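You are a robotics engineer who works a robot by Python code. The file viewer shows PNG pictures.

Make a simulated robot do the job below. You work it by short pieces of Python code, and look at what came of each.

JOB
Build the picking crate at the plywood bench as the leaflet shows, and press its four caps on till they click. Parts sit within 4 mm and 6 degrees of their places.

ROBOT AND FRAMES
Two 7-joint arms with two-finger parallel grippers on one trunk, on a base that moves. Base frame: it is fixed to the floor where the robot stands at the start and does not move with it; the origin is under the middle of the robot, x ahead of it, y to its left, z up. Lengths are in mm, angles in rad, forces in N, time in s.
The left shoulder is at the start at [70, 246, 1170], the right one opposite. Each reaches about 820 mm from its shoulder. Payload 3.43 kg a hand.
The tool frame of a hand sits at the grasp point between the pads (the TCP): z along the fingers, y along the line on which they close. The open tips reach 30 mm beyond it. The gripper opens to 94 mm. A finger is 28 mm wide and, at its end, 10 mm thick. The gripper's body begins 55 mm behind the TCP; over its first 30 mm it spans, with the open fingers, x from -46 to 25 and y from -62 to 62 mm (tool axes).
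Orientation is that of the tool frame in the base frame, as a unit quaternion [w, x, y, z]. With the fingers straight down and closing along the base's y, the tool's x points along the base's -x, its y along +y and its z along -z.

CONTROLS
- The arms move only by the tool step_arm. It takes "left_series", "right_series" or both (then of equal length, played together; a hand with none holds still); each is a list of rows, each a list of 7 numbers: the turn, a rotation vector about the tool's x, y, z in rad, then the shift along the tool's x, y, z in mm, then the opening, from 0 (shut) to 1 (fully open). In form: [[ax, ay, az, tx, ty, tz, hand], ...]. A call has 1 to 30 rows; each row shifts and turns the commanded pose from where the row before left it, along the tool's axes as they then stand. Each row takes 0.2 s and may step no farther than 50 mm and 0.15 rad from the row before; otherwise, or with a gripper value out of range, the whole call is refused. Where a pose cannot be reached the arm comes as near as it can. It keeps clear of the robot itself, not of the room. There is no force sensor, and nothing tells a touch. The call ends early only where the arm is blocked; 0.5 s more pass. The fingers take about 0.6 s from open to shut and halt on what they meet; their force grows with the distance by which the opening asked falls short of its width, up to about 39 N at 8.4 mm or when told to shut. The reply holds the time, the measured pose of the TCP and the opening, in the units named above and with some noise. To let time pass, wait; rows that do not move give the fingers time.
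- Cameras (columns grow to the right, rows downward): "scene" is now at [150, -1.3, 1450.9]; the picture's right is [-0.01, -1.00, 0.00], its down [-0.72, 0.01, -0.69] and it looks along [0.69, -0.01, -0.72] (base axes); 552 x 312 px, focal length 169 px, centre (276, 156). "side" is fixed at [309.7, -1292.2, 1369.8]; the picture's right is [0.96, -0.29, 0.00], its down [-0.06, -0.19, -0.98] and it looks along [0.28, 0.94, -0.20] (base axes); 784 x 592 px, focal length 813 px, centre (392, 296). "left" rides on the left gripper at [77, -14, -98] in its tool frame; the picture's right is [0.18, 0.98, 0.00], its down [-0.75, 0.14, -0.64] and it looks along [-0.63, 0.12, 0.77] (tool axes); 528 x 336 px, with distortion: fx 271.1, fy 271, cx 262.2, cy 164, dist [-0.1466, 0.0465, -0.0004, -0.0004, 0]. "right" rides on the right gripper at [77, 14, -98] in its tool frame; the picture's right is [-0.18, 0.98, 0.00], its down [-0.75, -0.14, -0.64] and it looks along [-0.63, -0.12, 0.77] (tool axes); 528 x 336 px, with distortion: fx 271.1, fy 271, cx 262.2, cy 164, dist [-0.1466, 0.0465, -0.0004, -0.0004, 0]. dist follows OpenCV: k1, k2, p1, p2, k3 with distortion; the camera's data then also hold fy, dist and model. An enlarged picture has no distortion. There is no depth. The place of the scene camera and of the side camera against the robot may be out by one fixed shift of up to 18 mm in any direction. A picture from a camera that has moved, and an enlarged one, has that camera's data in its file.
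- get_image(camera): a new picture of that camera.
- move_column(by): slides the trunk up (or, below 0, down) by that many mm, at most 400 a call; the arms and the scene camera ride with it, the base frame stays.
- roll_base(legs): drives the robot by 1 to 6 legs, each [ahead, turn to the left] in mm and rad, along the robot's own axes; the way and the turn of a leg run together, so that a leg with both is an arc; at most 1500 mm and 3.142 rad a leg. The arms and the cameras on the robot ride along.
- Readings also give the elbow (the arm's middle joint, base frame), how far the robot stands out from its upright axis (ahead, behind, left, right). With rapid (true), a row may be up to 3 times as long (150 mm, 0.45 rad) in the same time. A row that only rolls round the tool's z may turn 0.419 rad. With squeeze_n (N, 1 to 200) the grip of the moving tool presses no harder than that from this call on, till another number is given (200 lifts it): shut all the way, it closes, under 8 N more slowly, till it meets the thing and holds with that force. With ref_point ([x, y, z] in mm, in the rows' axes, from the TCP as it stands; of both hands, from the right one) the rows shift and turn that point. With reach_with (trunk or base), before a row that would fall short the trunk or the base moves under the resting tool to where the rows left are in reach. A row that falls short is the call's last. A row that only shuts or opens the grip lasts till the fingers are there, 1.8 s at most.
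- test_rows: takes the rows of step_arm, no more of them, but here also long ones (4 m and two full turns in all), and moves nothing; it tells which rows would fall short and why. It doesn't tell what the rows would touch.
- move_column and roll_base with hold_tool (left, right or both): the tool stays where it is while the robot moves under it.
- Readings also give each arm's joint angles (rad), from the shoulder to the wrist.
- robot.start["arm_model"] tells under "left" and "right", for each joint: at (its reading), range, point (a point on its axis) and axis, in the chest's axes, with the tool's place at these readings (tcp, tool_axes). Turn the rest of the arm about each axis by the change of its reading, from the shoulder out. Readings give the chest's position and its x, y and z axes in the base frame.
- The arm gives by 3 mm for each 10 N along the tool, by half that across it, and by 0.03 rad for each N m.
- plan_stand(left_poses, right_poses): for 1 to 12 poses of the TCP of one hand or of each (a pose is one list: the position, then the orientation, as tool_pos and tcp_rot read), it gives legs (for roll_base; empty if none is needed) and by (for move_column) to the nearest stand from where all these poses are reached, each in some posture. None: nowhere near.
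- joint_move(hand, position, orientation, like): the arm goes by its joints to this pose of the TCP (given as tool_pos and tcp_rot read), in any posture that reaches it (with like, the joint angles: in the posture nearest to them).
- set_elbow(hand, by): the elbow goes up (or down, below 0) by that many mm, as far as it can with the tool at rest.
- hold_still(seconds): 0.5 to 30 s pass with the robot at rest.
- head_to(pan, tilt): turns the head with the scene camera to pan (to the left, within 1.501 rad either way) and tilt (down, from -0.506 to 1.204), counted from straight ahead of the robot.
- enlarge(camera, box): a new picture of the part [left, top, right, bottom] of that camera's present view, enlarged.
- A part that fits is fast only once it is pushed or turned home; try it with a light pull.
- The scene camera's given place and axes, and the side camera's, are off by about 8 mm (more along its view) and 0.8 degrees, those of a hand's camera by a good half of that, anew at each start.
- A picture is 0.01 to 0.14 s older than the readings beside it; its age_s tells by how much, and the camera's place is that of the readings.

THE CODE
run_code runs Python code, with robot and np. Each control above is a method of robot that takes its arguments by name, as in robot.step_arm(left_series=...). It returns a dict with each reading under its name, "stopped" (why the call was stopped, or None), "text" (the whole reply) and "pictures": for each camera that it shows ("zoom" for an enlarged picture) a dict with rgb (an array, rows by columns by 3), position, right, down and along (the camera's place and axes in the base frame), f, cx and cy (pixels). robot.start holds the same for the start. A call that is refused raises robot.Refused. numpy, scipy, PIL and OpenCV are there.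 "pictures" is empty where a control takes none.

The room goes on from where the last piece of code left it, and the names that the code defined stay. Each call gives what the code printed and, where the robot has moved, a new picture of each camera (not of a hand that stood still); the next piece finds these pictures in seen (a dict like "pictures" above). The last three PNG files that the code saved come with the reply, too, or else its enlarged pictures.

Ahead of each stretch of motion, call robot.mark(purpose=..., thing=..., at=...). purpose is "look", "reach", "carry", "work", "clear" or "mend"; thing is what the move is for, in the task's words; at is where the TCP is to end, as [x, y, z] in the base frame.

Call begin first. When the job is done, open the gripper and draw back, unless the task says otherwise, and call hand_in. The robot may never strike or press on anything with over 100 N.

Request:
begin()

```text
The code runs in /workdir/runs/start0.
t: 0.0
left_tool_pos: [492.9, 325.7, 1202.9]
left_tcp_rot: [0.0, 0.0, 1.0, 0.0]
left_gripper_width: 93.8
left_joint angles: [2.892, -0.026, -0.243, 1.571, 0.559, -1.59, 0.222]
left_elbow: [171.5, 247.0, 1443.9]
right_tool_pos: [526.2, -170.2, 1143.8]
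right_tcp_rot: [0.0, 0.0, 1.0, 0.001]
right_gripper_width: 93.7
right_joint angles: [2.71, 0.094, 0.302, 1.538, 0.195, -1.447, 0.733]
right_elbow: [218.4, -264.7, 1420.7]
trunk travel left (down, up): [-750.0, 90.0]
robot x, y, heading: [2.6, 1.3, -0.007]
stands out: [586.0, 272.0, 387.0, 326.0]
chest position: [0.2, 0.9, 1172.1]
chest axes: [[1.0, 0.0, -0.0001], [0.0, 1.0, 0.0], [0.0001, 0.0, 1.0]]
head pan, tilt: [-0.014, 0.81]
at 0 s; pictures: scene, right, left, side
```

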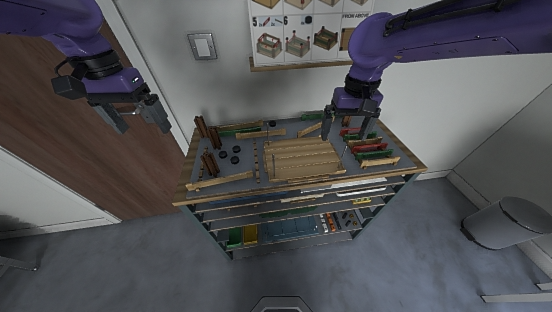

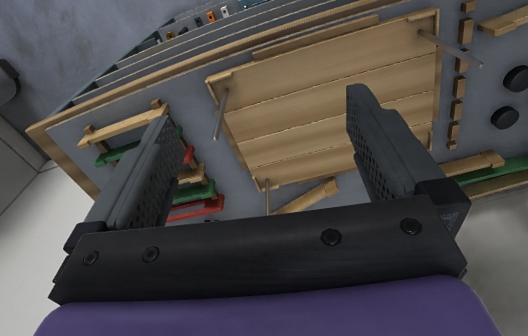

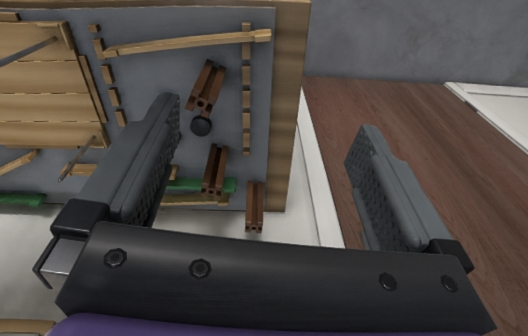

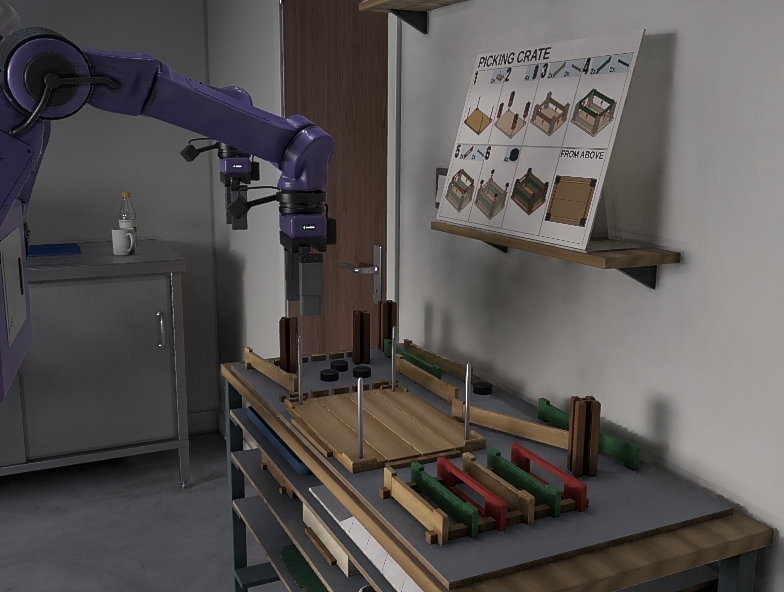

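```python
from PIL import Image
import cv2, json
def save(p,name):
    Image.fromarray(p['rgb'] if isinstance(p,dict) else p).save(name)
r=robot.enlarge(camera='side',box=[430,20,660,260]); print(r['text']); z=r['pictures']['zoom']; print({k:v for k,v in z.items() if k!='rgb'}, z['rgb'].shape)
save(z,'a.png')
r=robot.enlarge(camera='side',box=[440,60,550,150]);save(r['pictures']['zoom'],'b.png')
r=robot.enlarge(camera='side',box=[530,45,640,140]);save(r['pictures']['zoom'],'c.png')
print(robot.start.keys()); print(robot.start['arm_model'])
```

```text
2.47 times; it has an f, cx and cy of its own
{'position': array([  309.7, -1292.2,  1369.8]), 'right': array([ 0.9572, -0.2893,  0.    ]), 'down': array([-0.0574, -0.1899, -0.9801]), 'along': array([ 0.2835,  0.9382, -0.1984]), 'f': 2006.0, 'cx': 14.6, 'cy': 680.8, 'age_s': 0.06} (592, 784, 3)
dict_keys(['stopped', 'text', 't', 'left_tool_pos', 'left_tcp_rot', 'left_gripper_width', 'left_joint angles', 'left_elbow', 'right_tool_pos', 'right_tcp_rot', 'right_gripper_width', 'right_joint angles', 'right_elbow', 'trunk travel left (down, up)', 'robot x, y, heading', 'stands out', 'chest position', 'chest axes', 'head pan, tilt', 'pictures', 'arm_model'])
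{'left': {'at': [2.89114, -0.02635, -0.2419, 1.57115, 0.55868, -1.59034, 0.22253], 'range': [[-1.15192, 2.96706], [-0.40143, 2.56563], [-2.56563, 2.56563], [0.03491, 2.51327], [-2.86234, 2.86234], [-2.86234, 2.86234], [-3.00197, 3.00197]], 'point': [[69.8, 177.0, 0.1], [69.8, 246.2, 0.1], [91.3, 243.9, 84.2], [169.5, 245.7, 273.6], [277.7, 270.6, 277.2], [491.9, 325.0, 223.8], [492.0, 325.0, 168.8]], 'axis': [[0.0, -1.0, 0.0], [-0.9688, 0.0, 0.2477], [-0.2476, 0.0264, -0.9685], [-0.2258, 0.9705, 0.0842], [-0.9421, -0.2395, 0.2346], [-0.1916, -0.8446, 0.5], [-0.0009, 0.0, 1.0]], 'slides': [False, False, False, False, False, False, False], 'tcp': [492.1, 325.0, 33.8], 'tool_axes': [[-1.0, 0.0001, -0.0009], [0.0001, 1.0, 0.0], [0.0009, 0.0, -1.0]]}, 'right': {'at': [2.71085, 0.09372, 0.30159, 1.53694, 0.19583, -1.44688, 0.73286], 'range': [[-1.15192, 2.96706], [-0.40143, 2.56563], [-2.56563, 2.56563], [0.03491, 2.51327], [-2.86234, 2.86234], [-2.86234, 2.86234], [-3.00197, 3.00197]], 'point': [[69.8, -177.1, 0.1], [69.8, -246.3, 0.1], [105.9, -254.4, 78.7], [216.2, -264.6, 251.0], [323.2, -236.4, 241.5], [526.3, -169.9, 163.6], [526.3, -169.9, 108.6]], 'axis': [[0.0, -1.0, 0.0], [0.9087, 0.0, -0.4174], [0.4156, -0.0935, 0.9047], [-0.2327, 0.9507, 0.2052], [0.8928, 0.2925, -0.3425], [0.5793, -0.6438, -0.5], [0.0003, 0.0, -1.0]], 'slides': [False, False, False, False, False, False, False], 'tcp': [526.4, -169.9, -26.4], 'tool_axes': [[-1.0, 0.0002, -0.0003], [0.0002, 1.0, 0.0], [0.0003, 0.0, -1.0]]}}
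at 0 s; pictures: a.png, b.png, c.png
```

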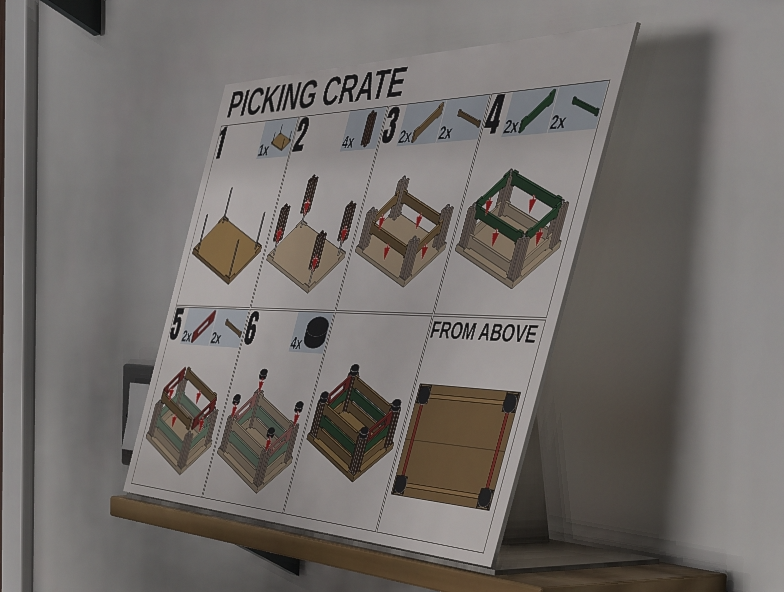

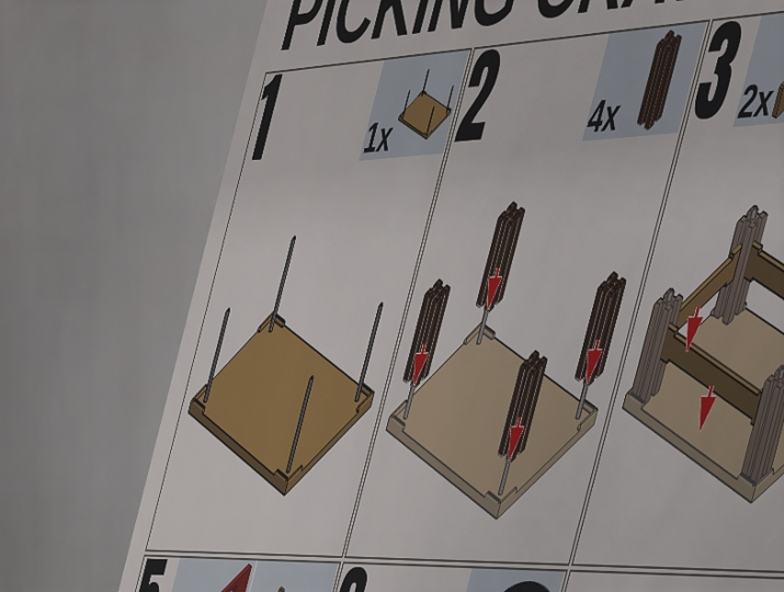

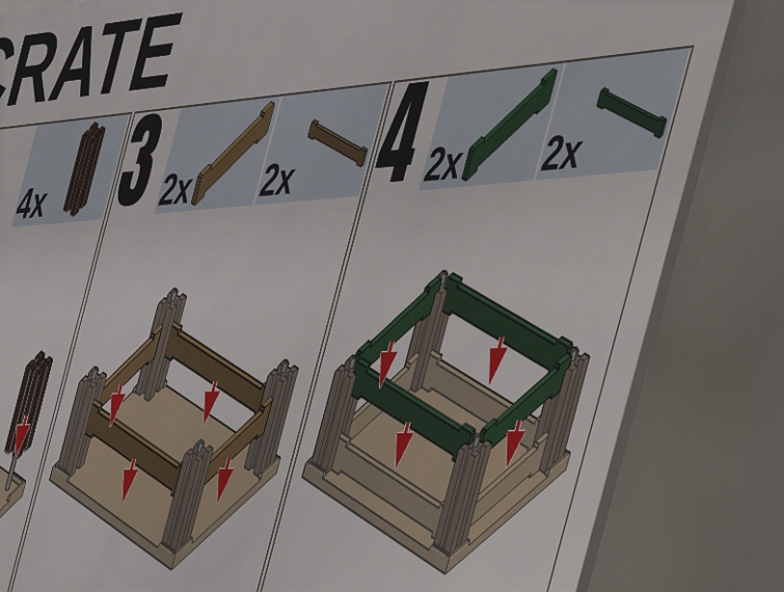

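```python
r=robot.enlarge(camera='side',box=[435,135,535,225]);save(r['pictures']['zoom'],'a.png')
r=robot.enlarge(camera='side',box=[505,140,615,245]);save(r['pictures']['zoom'],'b.png')
r=robot.enlarge(camera='scene',box=[240,0,380,75]);save(r['pictures']['zoom'],'c.png')
```

```text
at 0 s; pictures: a.png, b.png, c.png
```

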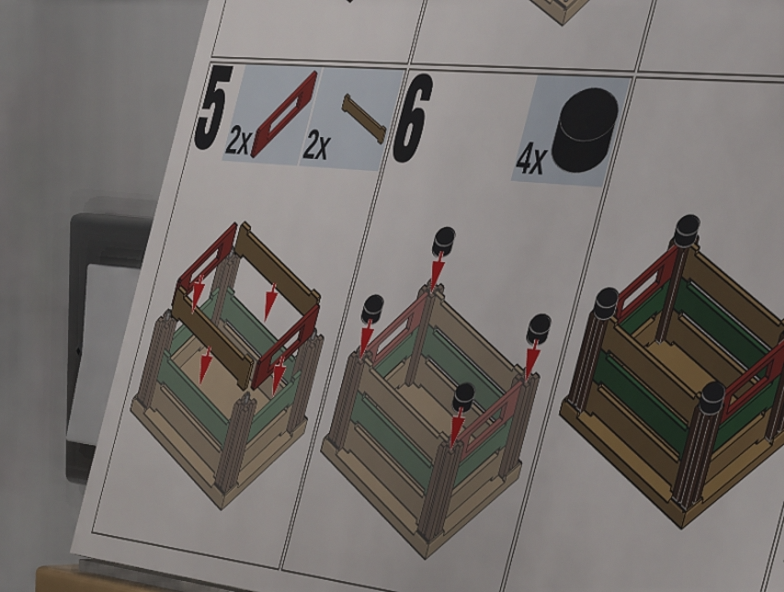

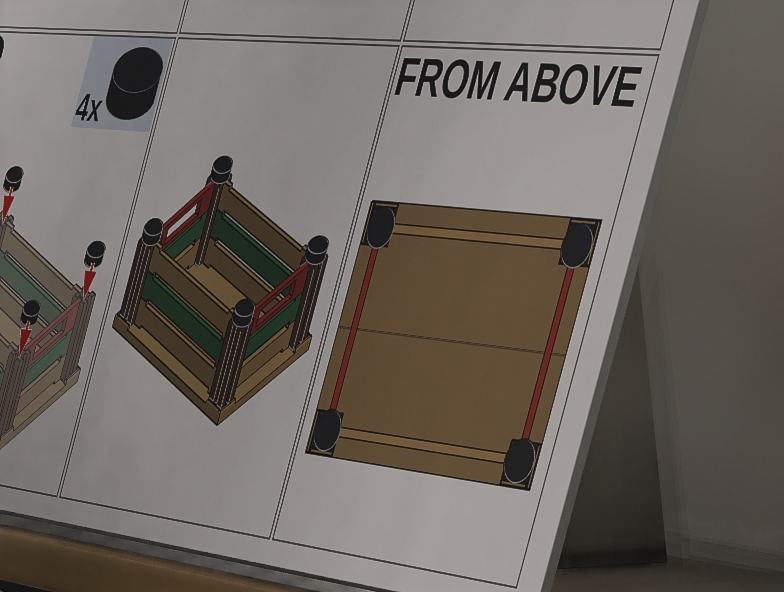

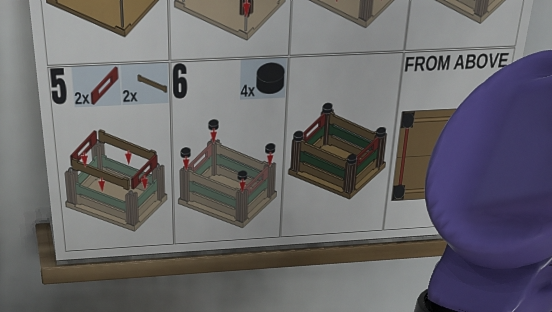

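```python
r=robot.enlarge(camera='side',box=[230,285,450,450]);save(r['pictures']['zoom'],'a.png')
r=robot.enlarge(camera='side',box=[370,370,660,570]);save(r['pictures']['zoom'],'b.png')
r=robot.enlarge(camera='scene',box=[165,85,435,215]);save(r['pictures']['zoom'],'c.png')
```

```text
at 0 s; pictures: a.png, b.png, c.png
```

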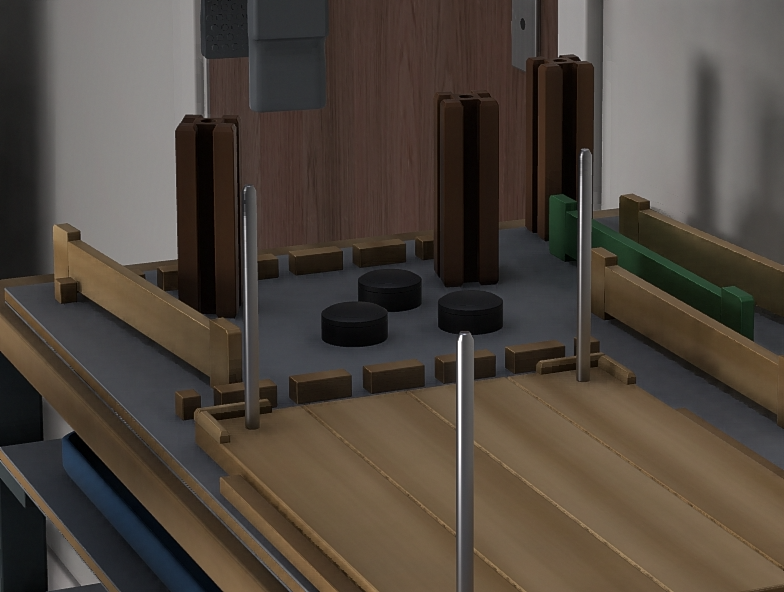

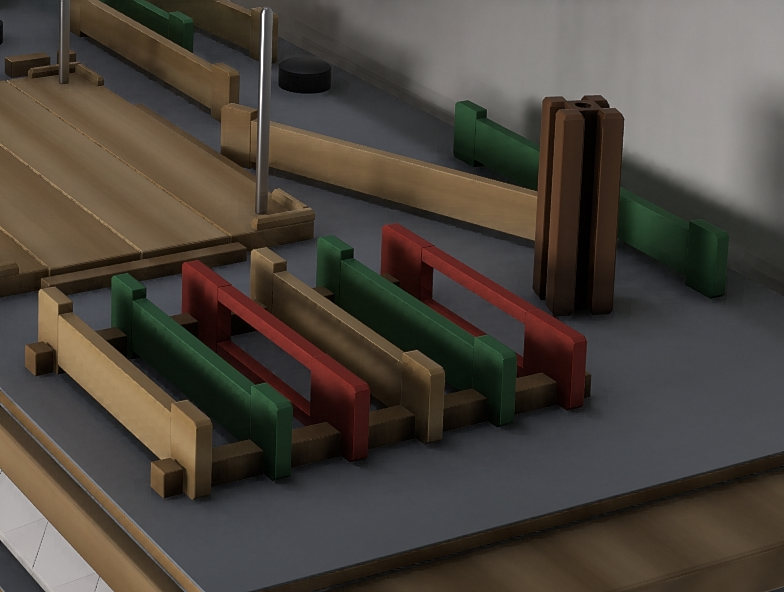

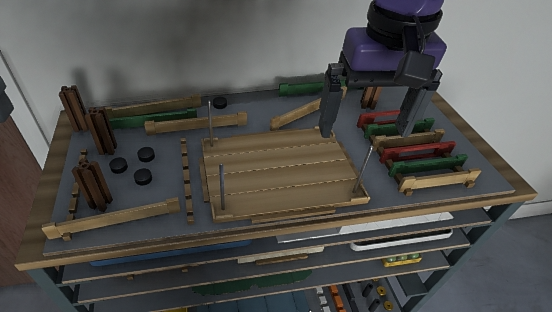

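```python
PIC={}
def Z(cam,box,name,out=None):
    r=robot.enlarge(camera=cam,box=box); z=r['pictures']['zoom']; PIC[name]=z
    save(z,(out or name)+'.png'); return z
for k,v in robot.start['pictures'].items():
    PIC['s_'+k]=v; print(k,{a:b for a,b in v.items() if a!='rgb'})
Z('scene',[170,105,265,200],'sc1');Z('scene',[245,110,365,195],'sc2');Z('scene',[320,100,430,185],'sc3')
for n in ['sc1','sc2','sc3']: print({a:b for a,b in PIC[n].items() if a!='rgb'},PIC[n]['rgb'].shape)
```

```text
scene {'position': array([ 1.5000e+02, -1.3000e+00,  1.4509e+03]), 'right': array([-0.0139, -0.9999,  0.    ]), 'down': array([-0.7246,  0.01  , -0.6891]), 'along': array([ 0.689 , -0.0096, -0.7247]), 'f': 169.1, 'cx': 276.0, 'cy': 156.0, 'age_s': 0.026}
right {'position': array([ 448.7, -156.4, 1242.6]), 'right': array([ 1.844e-01,  9.829e-01, -8.000e-04]), 'down': array([ 0.7541, -0.141 ,  0.6414]), 'along': array([ 0.6302, -0.119 , -0.7672]), 'f': 271.1, 'cx': 262.2, 'cy': 164.0, 'fy': 271.0, 'dist': array([-0.1466,  0.0465, -0.0004, -0.0004,  0.    ]), 'model': 'radial', 'age_s': 0.027}
left {'position': array([ 414.5,  309.8, 1300.4]), 'right': array([-1.826e-01,  9.832e-01, -3.000e-04]), 'down': array([0.7543, 0.1402, 0.6413]), 'along': array([ 0.6305,  0.117 , -0.7673]), 'f': 271.1, 'cx': 262.2, 'cy': 164.0, 'fy': 271.0, 'dist': array([-0.1466,  0.0465, -0.0004, -0.0004,  0.    ]), 'model': 'radial', 'age_s': 0.045}
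side {'position': array([  309.7, -1292.2,  1369.8]), 'right': array([ 0.9572, -0.2893,  0.    ]), 'down': array([-0.0574, -0.1899, -0.9801]), 'along': array([ 0.2835,  0.9382, -0.1984]), 'f': 813.3, 'cx': 392.0, 'cy': 296.0, 'age_s': 0.06}
{'position': array([ 1.5000e+02, -1.3000e+00,  1.4509e+03]), 'right': array([-0.0139, -0.9999,  0.    ]), 'down': array([-0.7246,  0.01  , -0.6891]), 'along': array([ 0.689 , -0.0096, -0.7247]), 'f': 555.4, 'cx': 468.1, 'cy': 167.5, 'age_s': 0.026} (312, 552, 3)
{'position': array([ 1.5000e+02, -1.3000e+00,  1.4509e+03]), 'right': array([-0.0139, -0.9999,  0.    ]), 'down': array([-0.7246,  0.01  , -0.6891]), 'along': array([ 0.689 , -0.0096, -0.7247]), 'f': 620.7, 'cx': 169.6, 'cy': 168.8, 'age_s': 0.026} (312, 552, 3)
{'position': array([ 1.5000e+02, -1.3000e+00,  1.4509e+03]), 'right': array([-0.0139, -0.9999,  0.    ]), 'down': array([-0.7246,  0.01  , -0.6891]), 'along': array([ 0.689 , -0.0096, -0.7247]), 'f': 620.7, 'cx': -87.4, 'cy': 205.6, 'age_s': 0.026} (312, 552, 3)
at 0 s; pictures: sc1.png, sc2.png, sc3.png
```

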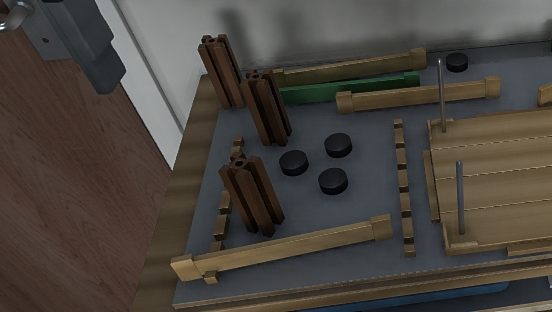

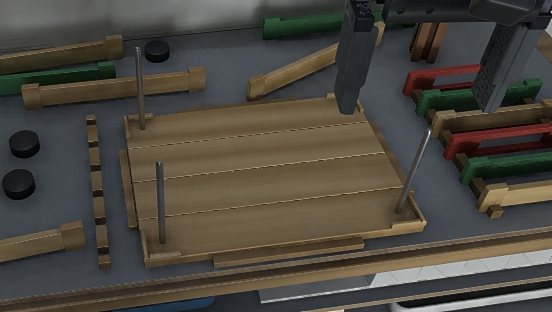

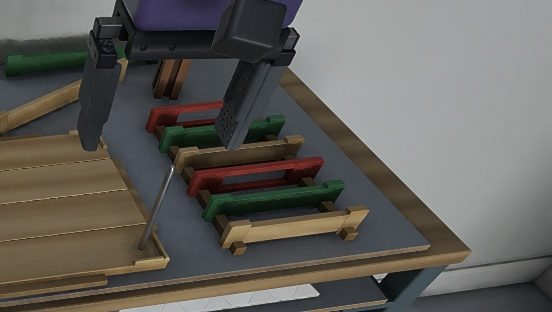

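```python
Z('side',[235,320,365,418],'sd1');Z('side',[340,290,470,400],'sd2');Z('left',[80,10,290,150],'l1')
```

```text
at 0 s; pictures: sd1.png, sd2.png, l1.png
```

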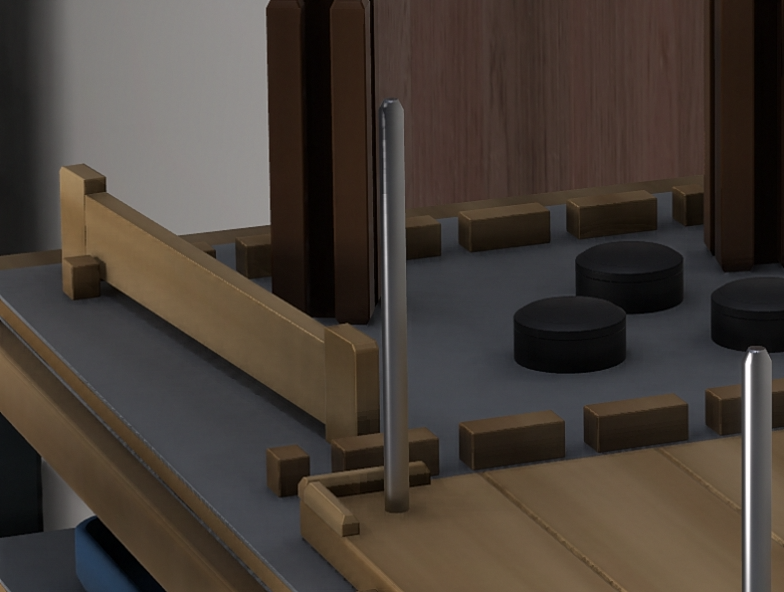

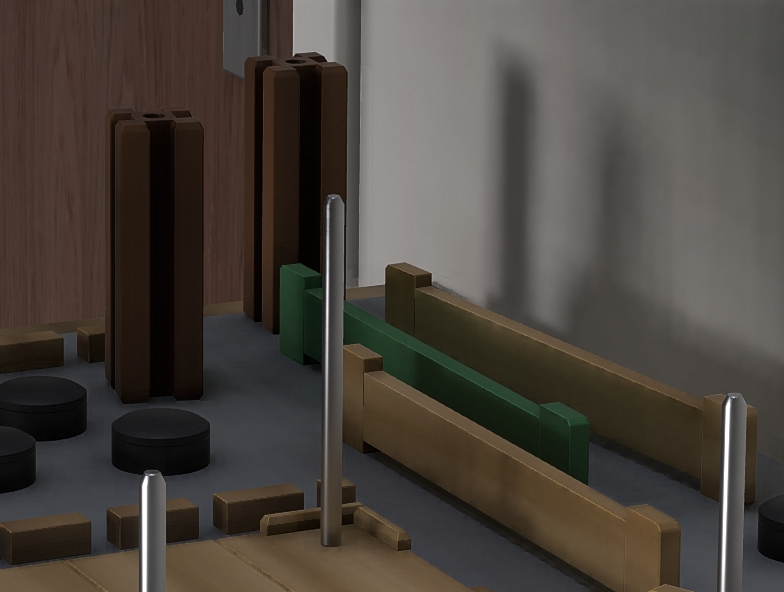

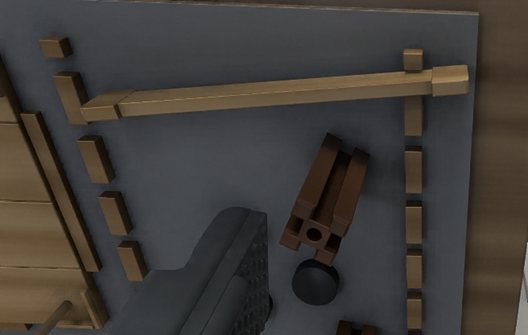

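```python
Z('left',[150,130,290,240],'l2');Z('right',[190,0,500,230],'r1');Z('side',[535,385,645,485],'sd3')
```

```text
at 0 s; pictures: l2.png, r1.png, sd3.png
```

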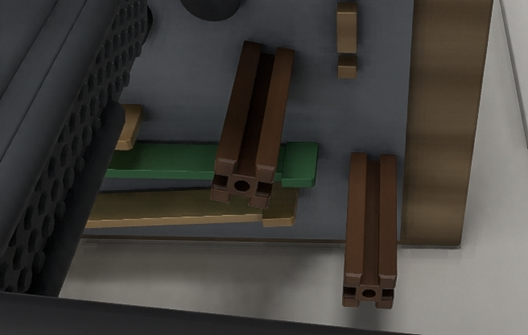

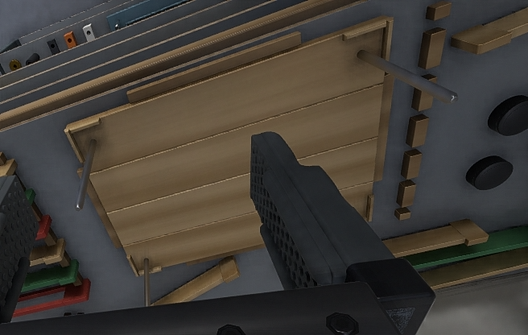

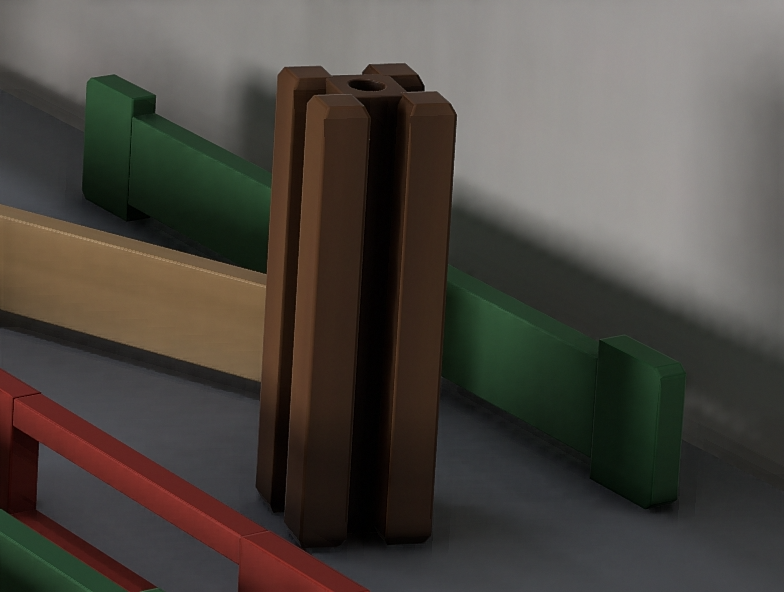

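```python
from scipy.optimize import least_squares
from scipy.spatial.transform import Rotation as Rot
np.set_printoptions(precision=2,suppress=True,linewidth=150)
def camR(p):
    M=np.array([p['right'],p['down'],p['along']],float).T
    u,s,vt=np.linalg.svd(M); return u@vt
def ray(p,uv):
    x=(uv[0]-p['cx'])/p['f']; y=(uv[1]-p['cy'])/p.get('fy',p['f'])
    if 'dist' in p:
        K=np.array([[p['f'],0,p['cx']],[0,p['fy'],p['cy']],[0,0,1]])
        x,y=cv2.undistortPointsIter(np.array([[uv]],float),K,np.array(p['dist']),None,None,(3,50,1e-9))[0,0]
    d=camR(p)@np.array([x,y,1]); return np.array(p['position'],float),d/np.linalg.norm(d)
def tri(obs):
    A=np.zeros((3,3));b=np.zeros(3);L=[]
    for n,uv in obs:
        o,d=ray(PIC[n],uv);P=np.eye(3)-np.outer(d,d);A+=P;b+=P@o;L.append((o,d,P))
    x=np.linalg.solve(A,b); return x,np.array([np.linalg.norm(P@(x-o)) for o,d,P in L])
def onz(n,uv,z):
    o,d=ray(PIC[n] if isinstance(n,str) else n,uv); return o+d*(z-o[2])/d[2]
print('FLt',tri([('sd1',(391,100)),('sc2',(159,162)),('r1',(455,98))]))
print('FLb',tri([('sd1',(397,510)),('sc2',(162,242)),('r1',(362,54))]))
print('FRt',tri([('sd1',(757,348)),('sc2',(429,130)),('r1',(79,207))]))
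print('FRb',tri([('s_side',(361,462)),('sc2',(399,211)),('r1',(92,142))]))
print('BLt',tri([('sd2',(335,196)),('sc2',(138,48)),('s_left',(60,180))]))
print('BLb',tri([('sd2',(331,543)),('sc2',(142,128)),('s_left',(95,137))]))
print('BRb',tri([('s_side',(467,438)),('r1',(146,261))]))
print('P1',tri([('s_side',(289,318)),('sc1',(239,162)),('l1',(314,235))]))
print('P2',tri([('sd2',(154,116)),('sc1',(257,75)),('l2',(242,186))]))
print('P3',tri([('sd2',(297,61)),('sc1',(213,39)),('l2',(369,293))]))
print('cap',tri([('sd1',(629,260)),('sc1',(293,159)),('l1',(315,284))]))
```

```text
FLt (array([ 544.62,    3.64, 1040.21]), array([4.54, 3.41, 1.68]))
FLb (array([545.03,   5.01, 922.23]), array([5.68, 3.88, 6.56]))
FRt (array([ 581.7 , -241.02, 1038.67]), array([ 3.99, 16.25, 15.71]))
FRb (array([ 582.98, -245.63,  917.18]), array([ 5.88, 15.7 , 15.75]))
BLt (array([ 727.02,   42.03, 1030.54]), array([ 9.34, 17.79, 15.3 ]))
BLb (array([726.06,  42.18, 911.86]), array([ 9.6 , 17.62, 15.06]))
BRb (array([ 756.98, -206.11,  912.84]), array([0.07, 0.07]))
P1 (array([ 574.13,  255.74, 1010.31]), array([ 7.72, 11.87,  8.91]))
P2 (array([ 724.9 ,  275.52, 1011.03]), array([ 7.81, 15.72, 11.48]))
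P3 (array([ 803.65,  355.17, 1012.24]), array([ 6.7 , 16.46, 12.06]))
cap (array([670.58, 240.52, 914.7 ]), array([ 7.71, 14.86, 11.39]))
at 0 s; pictures: none, as the robot has not moved
```

```python
import time
P=[];A=[]
for i in range(8):
    r=robot.get_image(camera='right'); p=r['pictures']['right']; P.append(p['position']);A.append(Rot.from_matrix(camR(p)).as_rotvec())
print(r['text']); print(r.keys())
print(np.array(P)); print(np.array(A).std(0)*1000)
from PIL import ImageDraw
def sheet(items,name,cell=260,half=26,cols=4):
    # items: (picname,(u,v),label): crops magnified with a cross at (u,v)
    rows=(len(items)+cols-1)//cols
    S=Image.new('RGB',(cols*cell,rows*cell))
    for i,it in enumerate(items):
        n,uv,lab=it[:3]; h=it[3] if len(it)>3 else half
        im=PIC[n]['rgb']; s=cell/(2*h)
        M=np.array([[s,0,cell/2-s*uv[0]],[0,s,cell/2-s*uv[1]]],float)
        c=cv2.warpAffine(im,M,(cell,cell),flags=cv2.INTER_CUBIC)
        c=(255*(c/255.)**0.7).astype(np.uint8)
        c=Image.fromarray(c);d=ImageDraw.Draw(c)
        m=cell/2
        for a,b in [(-12,-4),(4,12)]:
            d.line([(m+a,m),(m+b,m)],fill=(255,0,0));d.line([(m,m+a),(m,m+b)],fill=(255,0,0))
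        for k in range(-int(h)//5*5,int(h)+1,5):
            d.line([(m+k*s,cell-6),(m+k*s,cell)],fill=(255,255,0));d.line([(0,m+k*s),(6,m+k*s)],fill=(255,255,0))
        d.text((8,2),f"{lab} {n} {uv[0]:.1f},{uv[1]:.1f}",fill=(0,255,255))
        S.paste(c,((i%cols)*cell,(i//cols)*cell))
    S.save(name)
Z('scene',[245,112,337,164],'sA');Z('scene',[255,145,357,197],'sB');Z('scene',[175,108,267,160],'sC')
```

```text
taken
dict_keys(['stopped', 'text', 'taken', 'pictures'])
[[ 448.7 -156.4 1242.6]
 [ 448.7 -156.4 1242.6]
 [ 448.7 -156.4 1242.6]
 [ 448.7 -156.4 1242.6]
 [ 448.7 -156.4 1242.6]
 [ 448.7 -156.4 1242.6]
 [ 448.7 -156.4 1242.6]
 [ 448.7 -156.4 1242.6]]
[0. 0. 0.]
at 0 s; pictures: sA.png, sB.png, sC.png
```

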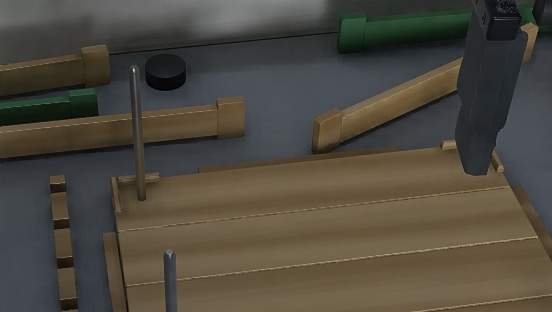

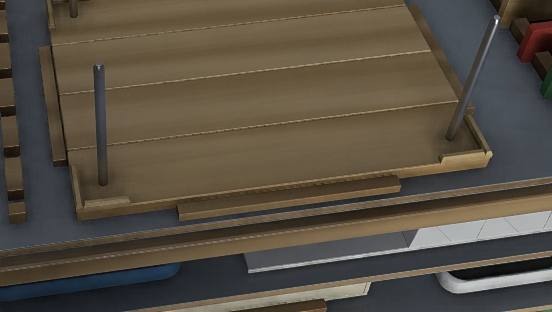

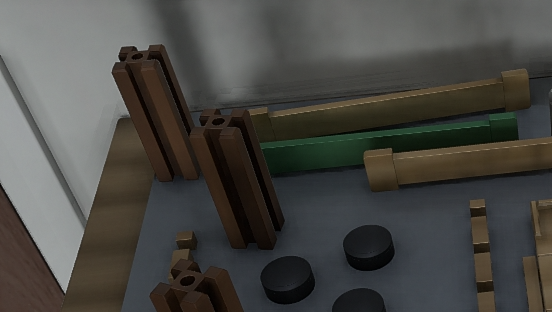

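```python
Z('right',[390,10,528,140],'rA');Z('right',[195,65,335,225],'rB');Z('left',[0,10,140,190],'lA')
```

```text
at 0 s; pictures: rA.png, rB.png, lA.png
```

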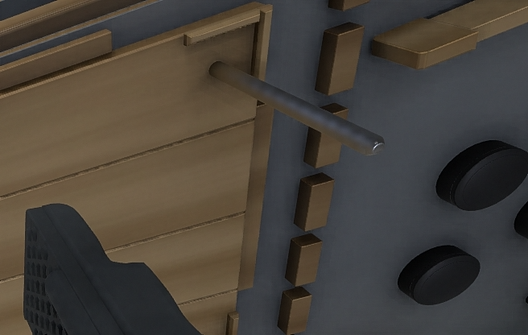

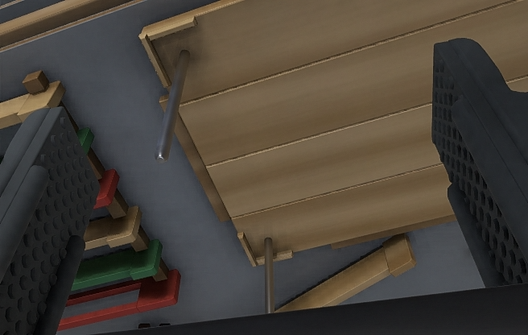

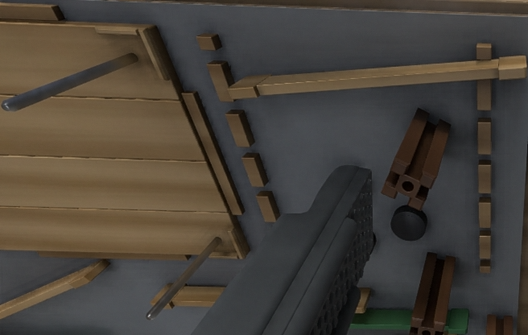

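```python
Z('side',[335,370,466,480],'sd4');Z('side',[430,355,561,460],'sd5');Z('side',[265,295,396,394],'sd6')
```

```text
at 0 s; pictures: sd4.png, sd5.png, sd6.png
```

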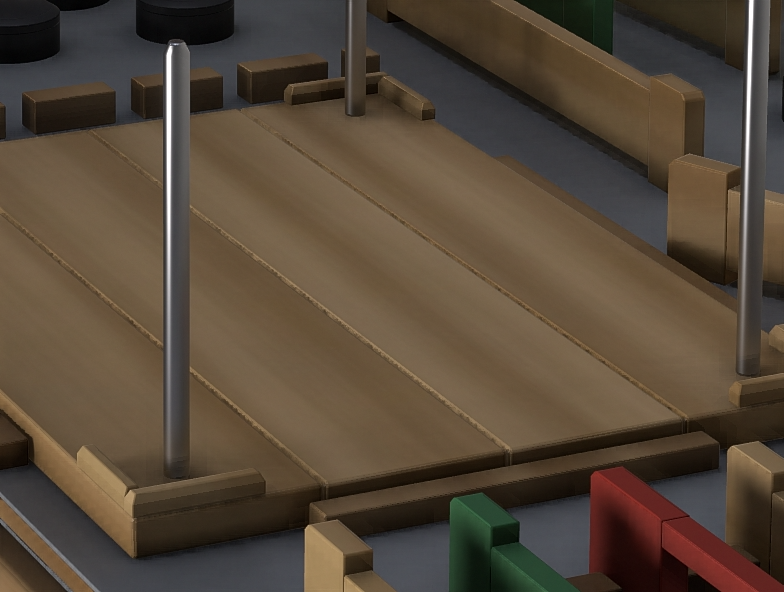

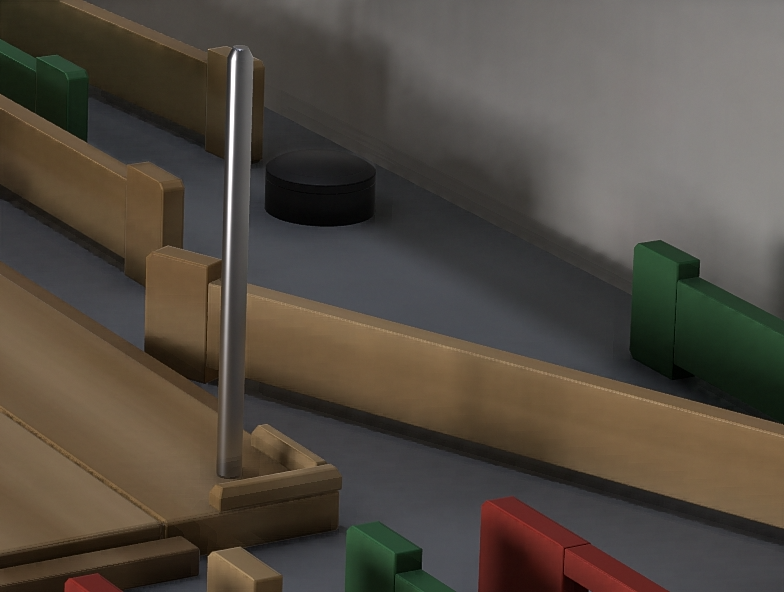

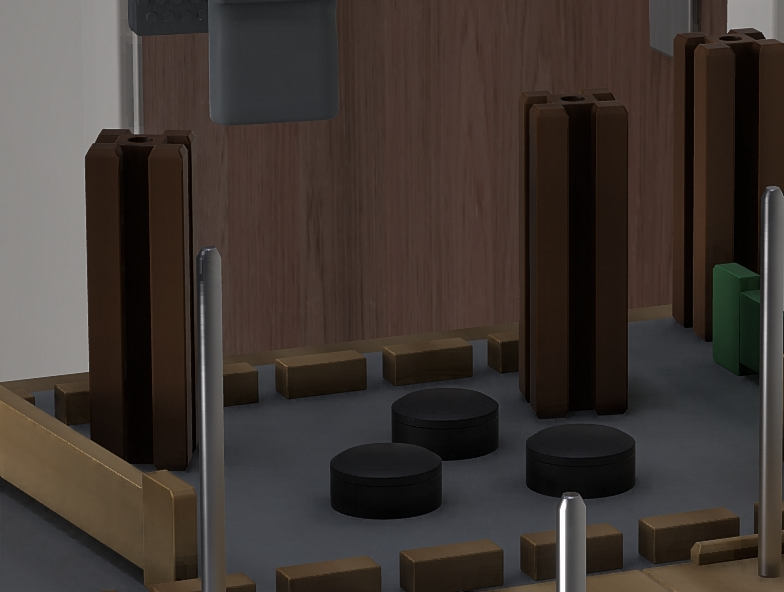

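```python
CAM={}  # picture -> camera name
for n in PIC:
    CAM[n]='side' if (n.startswith('sd') or n=='s_side') else 'scene' if (n.startswith('sc') or n in('sA','sB','sC','s_scene')) else 'left' if n[0]=='l' or n=='s_left' else 'right'
def Z(cam,box,name,out=None):
    r=robot.enlarge(camera=cam,box=[int(b) for b in box]); z=r['pictures']['zoom']; PIC[name]=z; CAM[name]=cam
    save(z,(out or name)+'.png'); return z
CAL={c:np.zeros(6) for c in ['scene','side','left','right']}
def pose(n,cal=None):
    p=PIC[n]; c=(cal or CAL)[CAM[n]]; R=camR(p)
    return np.array(p['position'],float)+R@c[:3], R@Rot.from_rotvec(c[3:]*1e-3).as_matrix()
def projp(p,o,R,X):
    Y=(np.atleast_2d(X)-o)@R; x=Y[:,0]/Y[:,2]; y=Y[:,1]/Y[:,2]
    if 'dist' in p:
        k1,k2,p1,p2,k3=p['dist']; r2=x*x+y*y; s=1+k1*r2+k2*r2*r2
        x,y=x*s+2*p1*x*y+p2*(r2+2*x*x), y*s+p1*(r2+2*y*y)+2*p2*x*y
    return np.stack([p['cx']+p['f']*x,p['cy']+p.get('fy',p['f'])*y],1)
def proj(n,X,cal=None):
    o,R=pose(n,cal); return projp(PIC[n],o,R,X)
def cray(n,uv):
    o0,d=ray(PIC[n],uv); o,R=pose(n); return o,R@camR(PIC[n]).T@d
def onz(n,uv,z):
    o,d=cray(n,uv); return o+d*(z-o[2])/d[2]
def tri(obs):
    A=np.zeros((3,3));b=np.zeros(3);L=[]
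    for n,uv in obs:
        o,d=cray(n,uv);P=np.eye(3)-np.outer(d,d);A+=P;b+=P@o;L.append((o,d,P))
    x=np.linalg.solve(A,b); return x,np.array([np.linalg.norm(P@(x-o)) for o,d,P in L])
OBS={
'FLt':[('sd1',(392,101)),('sB',(98.5,66.5)),('rA',(378,146)),('lA',(7,106))],
'FLb':[('sd1',(397,509)),('sB',(103,183)),('rA',(216,69)),('lA',(133,59))],
'FRt':[('sd4',(177,42)),('sB',(497,17.5)),('rB',(161,157))],
'FRb':[('sd4',(177,473)),('sB',(450,138)),('rB',(185,54))],
'BLt':[('sd2',(335,197)),('sA',(134.5,67.5)),('lA',(150,316))],
'BLb':[('sd2',(331,543)),('sA',(141.5,198)),('lA',(218,240))],
'BRt':[('sd5',(240,47))],
'BRb':[('sd5',(229,473)),('rB',(268,241))],
'P1':[('sd6',(141,139)),('sC',(188,281)),('l1',(314,235))],
'P2':[('sd6',(573,99)),('sC',(219,121)),('l2',(242,186))],
'P3':[('sd6',(730,38)),('sC',(137.5,56)),('l2',(369,293))],
'P4':[('sd3',(366,85))],
}
def pts(q):
    cx,cy,th,a,b,zb,zt,zp=q[:8]
    u=np.array([np.cos(th),np.sin(th)]);v=np.array([-u[1],u[0]]);c=np.array([cx,cy]);D={}
    for k,(i,j) in dict(FL=(-1,1),FR=(-1,-1),BL=(1,1),BR=(1,-1)).items():
        xy=c+i*a/2*u+j*b/2*v; D[k+'t']=np.r_[xy,zt];D[k+'b']=np.r_[xy,zb]
    for i in range(4): D['P%d'%(i+1)]=np.r_[q[8+2*i:10+2*i],zp]
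    return D
cams=['scene','side','left','right']
SIG={'scene':np.array([10,10,12,9,9,9.]),'side':np.array([10,10,12,9,9,9.]),'left':np.array([2.5,2.5,3.5,5,5,5.]),'right':np.array([2.5,2.5,3.5,5,5,5.])}
def res(x):
    cal={c:x[16+6*i:22+6*i] for i,c in enumerate(cams)};D=pts(x);r=[]
    for k,L in OBS.items():
        for n,uv in L: r+=list((proj(n,D[k],cal)[0]-uv)/1.2)
    for c in cams: r+=list(cal[c]/SIG[c])
    return np.array(r)
x0=np.r_[650,-100,0.15,185,250,917,1038,1010,574,255,725,275,803,355,830,-380,np.zeros(24)]
s=least_squares(res,x0,x_scale='jac');print(s.x[:16]);print(s.x[16:].reshape(4,6));print(s.fun[:-24].reshape(-1,2).T)
print(np.sqrt(np.diag(np.linalg.inv(s.jac.T@s.jac)))[:16])
for i,c in enumerate(cams): CAL[c]=s.x[16+6*i:22+6*i]
D=pts(s.x);print(D, np.degrees(s.x[2]))
```

```text
[ 662.64  -90.98    0.14  177.55  258.22  900.1  1020.32  997.76  579.43  262.4   733.71  284.39  815.51  367.09  887.72 -345.41]
[[-11.46   6.93  26.59  -2.63 -18.53   2.57]
 [ -2.78   9.07  -5.92   0.19  10.01  -5.03]
 [  0.    -1.38  -1.16  -0.04  -1.47   6.53]
 [  0.07   2.25  -1.6    2.18   3.54  -3.34]]
[[-0.71  0.41 -0.08  0.12  0.57  0.42  0.1   1.02 -0.32 -0.29 -0.31 -0.03 -0.3   0.28 -0.95 -0.36 -0.96  0.18  0.69  0.32  0.49  0.26  0.21  0.25
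  -0.04  0.18  0.22 -0.35 -0.33 -0.02 -0.24 -0.19 -0.  ]
 [-0.12 -0.84  0.12  0.66 -0.17 -0.35 -0.47 -1.09  0.17  1.12  0.74 -0.45 -0.07  0.03  0.12 -0.19  1.11  0.39 -0.14 -0.56  0.55 -0.21 -0.46  0.19
   0.01 -0.43 -0.54  0.34 -0.23  0.12  0.18  0.25  0.  ]]
[2.68 2.2  0.   1.18 1.73 3.34 2.82 2.94 2.57 2.42 3.19 2.62 3.71 3.1  4.05 3.91]
{'FLt': array([ 556.19,   24.  , 1020.32]), 'FLb': array([556.19,  24.  , 900.1 ]), 'FRt': array([ 593.39, -231.53, 1020.32]), 'FRb': array([ 593.39, -231.53,  900.1 ]), 'BLt': array([ 731.89,   49.57, 1020.32]), 'BLb': array([731.89,  49.57, 900.1 ]), 'BRt': array([ 769.09, -205.95, 1020.32]), 'BRb': array([ 769.09, -205.95,  900.1 ]), 'P1': array([579.43, 262.4 , 997.76]), 'P2': array([733.71, 284.39, 997.76]), 'P3': array([815.51, 367.09, 997.76]), 'P4': array([ 887.72, -345.41,  997.76])} 8.281777527481285
at 0 s; pictures: none, as the robot has not moved
```

```python
def qR(q): return Rot.from_quat([q[1],q[2],q[3],q[0]]).as_matrix()
def Rq(R):
    q=Rot.from_matrix(R).as_quat(); return [float(q[3]),float(q[0]),float(q[1]),float(q[2])]
ST=dict(robot.start)
def tool(h,st=None):
    st=st or ST; return np.array(st[h+'_tool_pos'],float),qR(st[h+'_tcp_rot'])
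def boxedges(c,R,hs):
    V=np.array([[i,j,k] for i in(-1,1) for j in(-1,1) for k in(-1,1)])*np.array(hs)
    W=V@np.array(R).T+c
    return [(W[a],W[b]) for a in range(8) for b in range(a+1,8) if bin(a^b).count('1')==1]
def overlay(n,E,name,scale=1.5,crop=None,gam=0.7,col=(0,255,255),P=()):
    im=(255*(PIC[n]['rgb']/255.)**gam).astype(np.uint8)
    off=np.zeros(2)
    if crop: im=im[crop[1]:crop[3],crop[0]:crop[2]]; off=np.array(crop[:2])
    im=cv2.resize(im,None,fx=scale,fy=scale,interpolation=cv2.INTER_CUBIC)
    o,R=pose(n)
    for e in E:
        a,b=e[:2]; X=np.linspace(a,b,6)
        Y=(X-o)@R
        if (Y[:,2]<10).any() or (np.abs(Y[:,:2]/Y[:,2:])>1.6).any(): continue
        uv=((proj(n,X)-off)*scale-0.5)
        cv2.polylines(im,[np.round(uv*16).astype(np.int32)],False,e[2] if len(e)>2 else col,1,cv2.LINE_AA,4)
    for X in P:
        uv=(proj(n,X)[0]-off)*scale-0.5; cv2.circle(im,tuple(int(v) for v in np.round(uv*16)),40,(255,0,0),1,cv2.LINE_AA,4)
    if name: Image.fromarray(im).save(name)
    return im
def fingers(h,st=None):
    p,R=tool(h,st); w=(st or ST)[h+'_gripper_width'];E=[]
    for sg in(-1,1): E+=boxedges(p+R@np.array([0,sg*(w/2+5),15]),R,[14,5,15])
    return E
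Z('side',[215,190,346,330],'sdF');Z('scene',[310,95,402,147],'sF');Z('scene',[90,88,182,140],'sG')
overlay('sdF',fingers('right')+fingers('left'),'a.png');overlay('sF',fingers('right'),'b.png',2);overlay('sG',fingers('left'),'c.png',2)
```

```text
at 0 s; pictures: a.png, b.png, c.png
```

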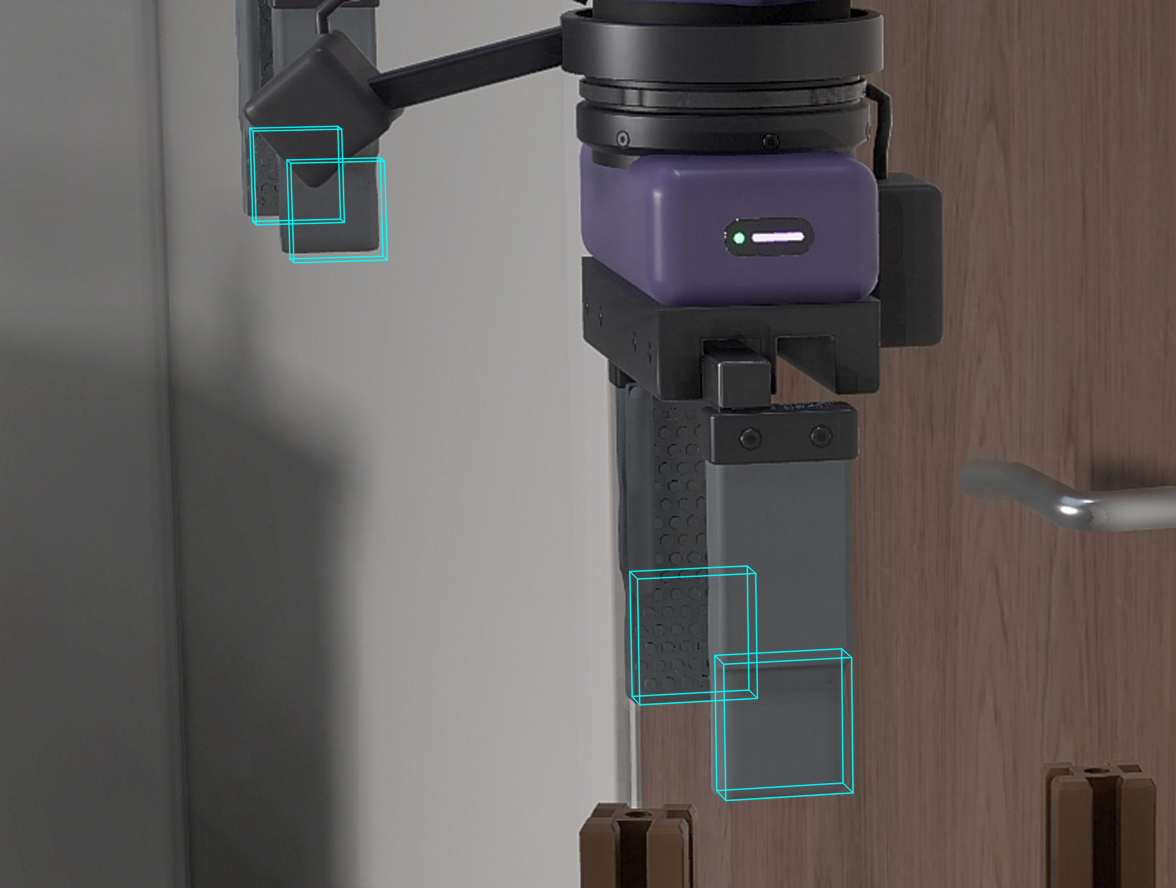

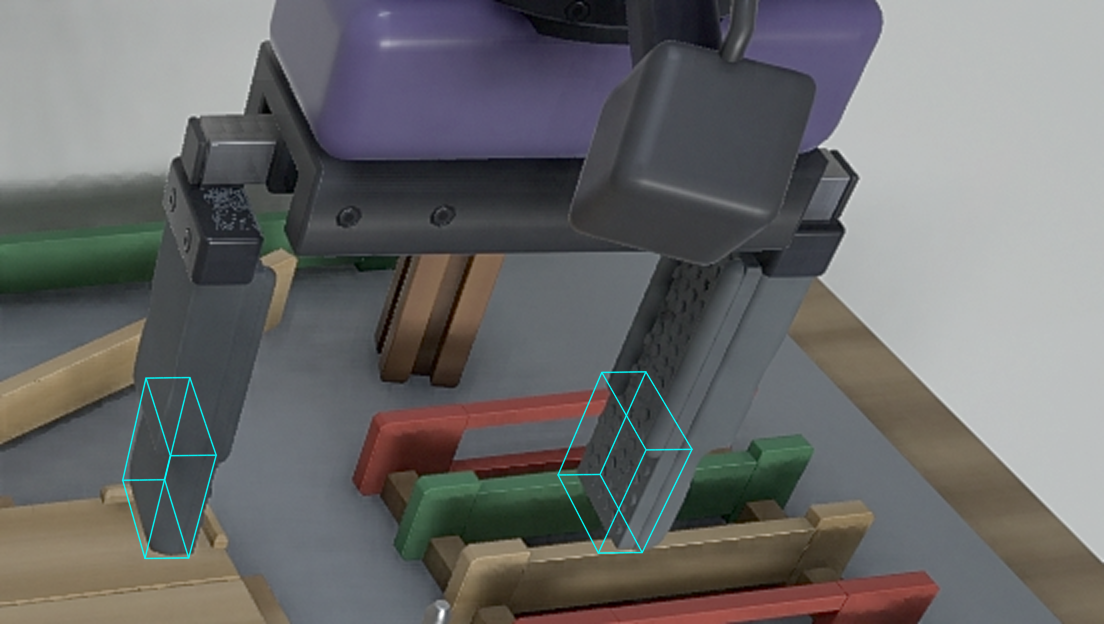

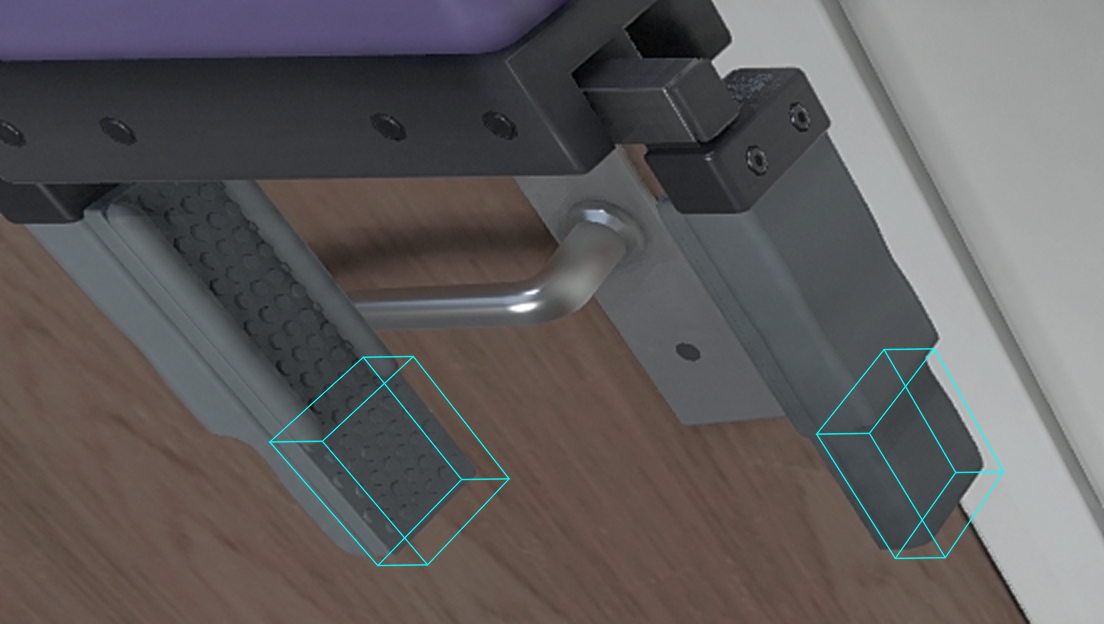

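```python
overlay('s_right',fingers('right'),'a.png',2);overlay('s_left',fingers('left'),'b.png',2)
```

```text
at 0 s; pictures: a.png, b.png
```

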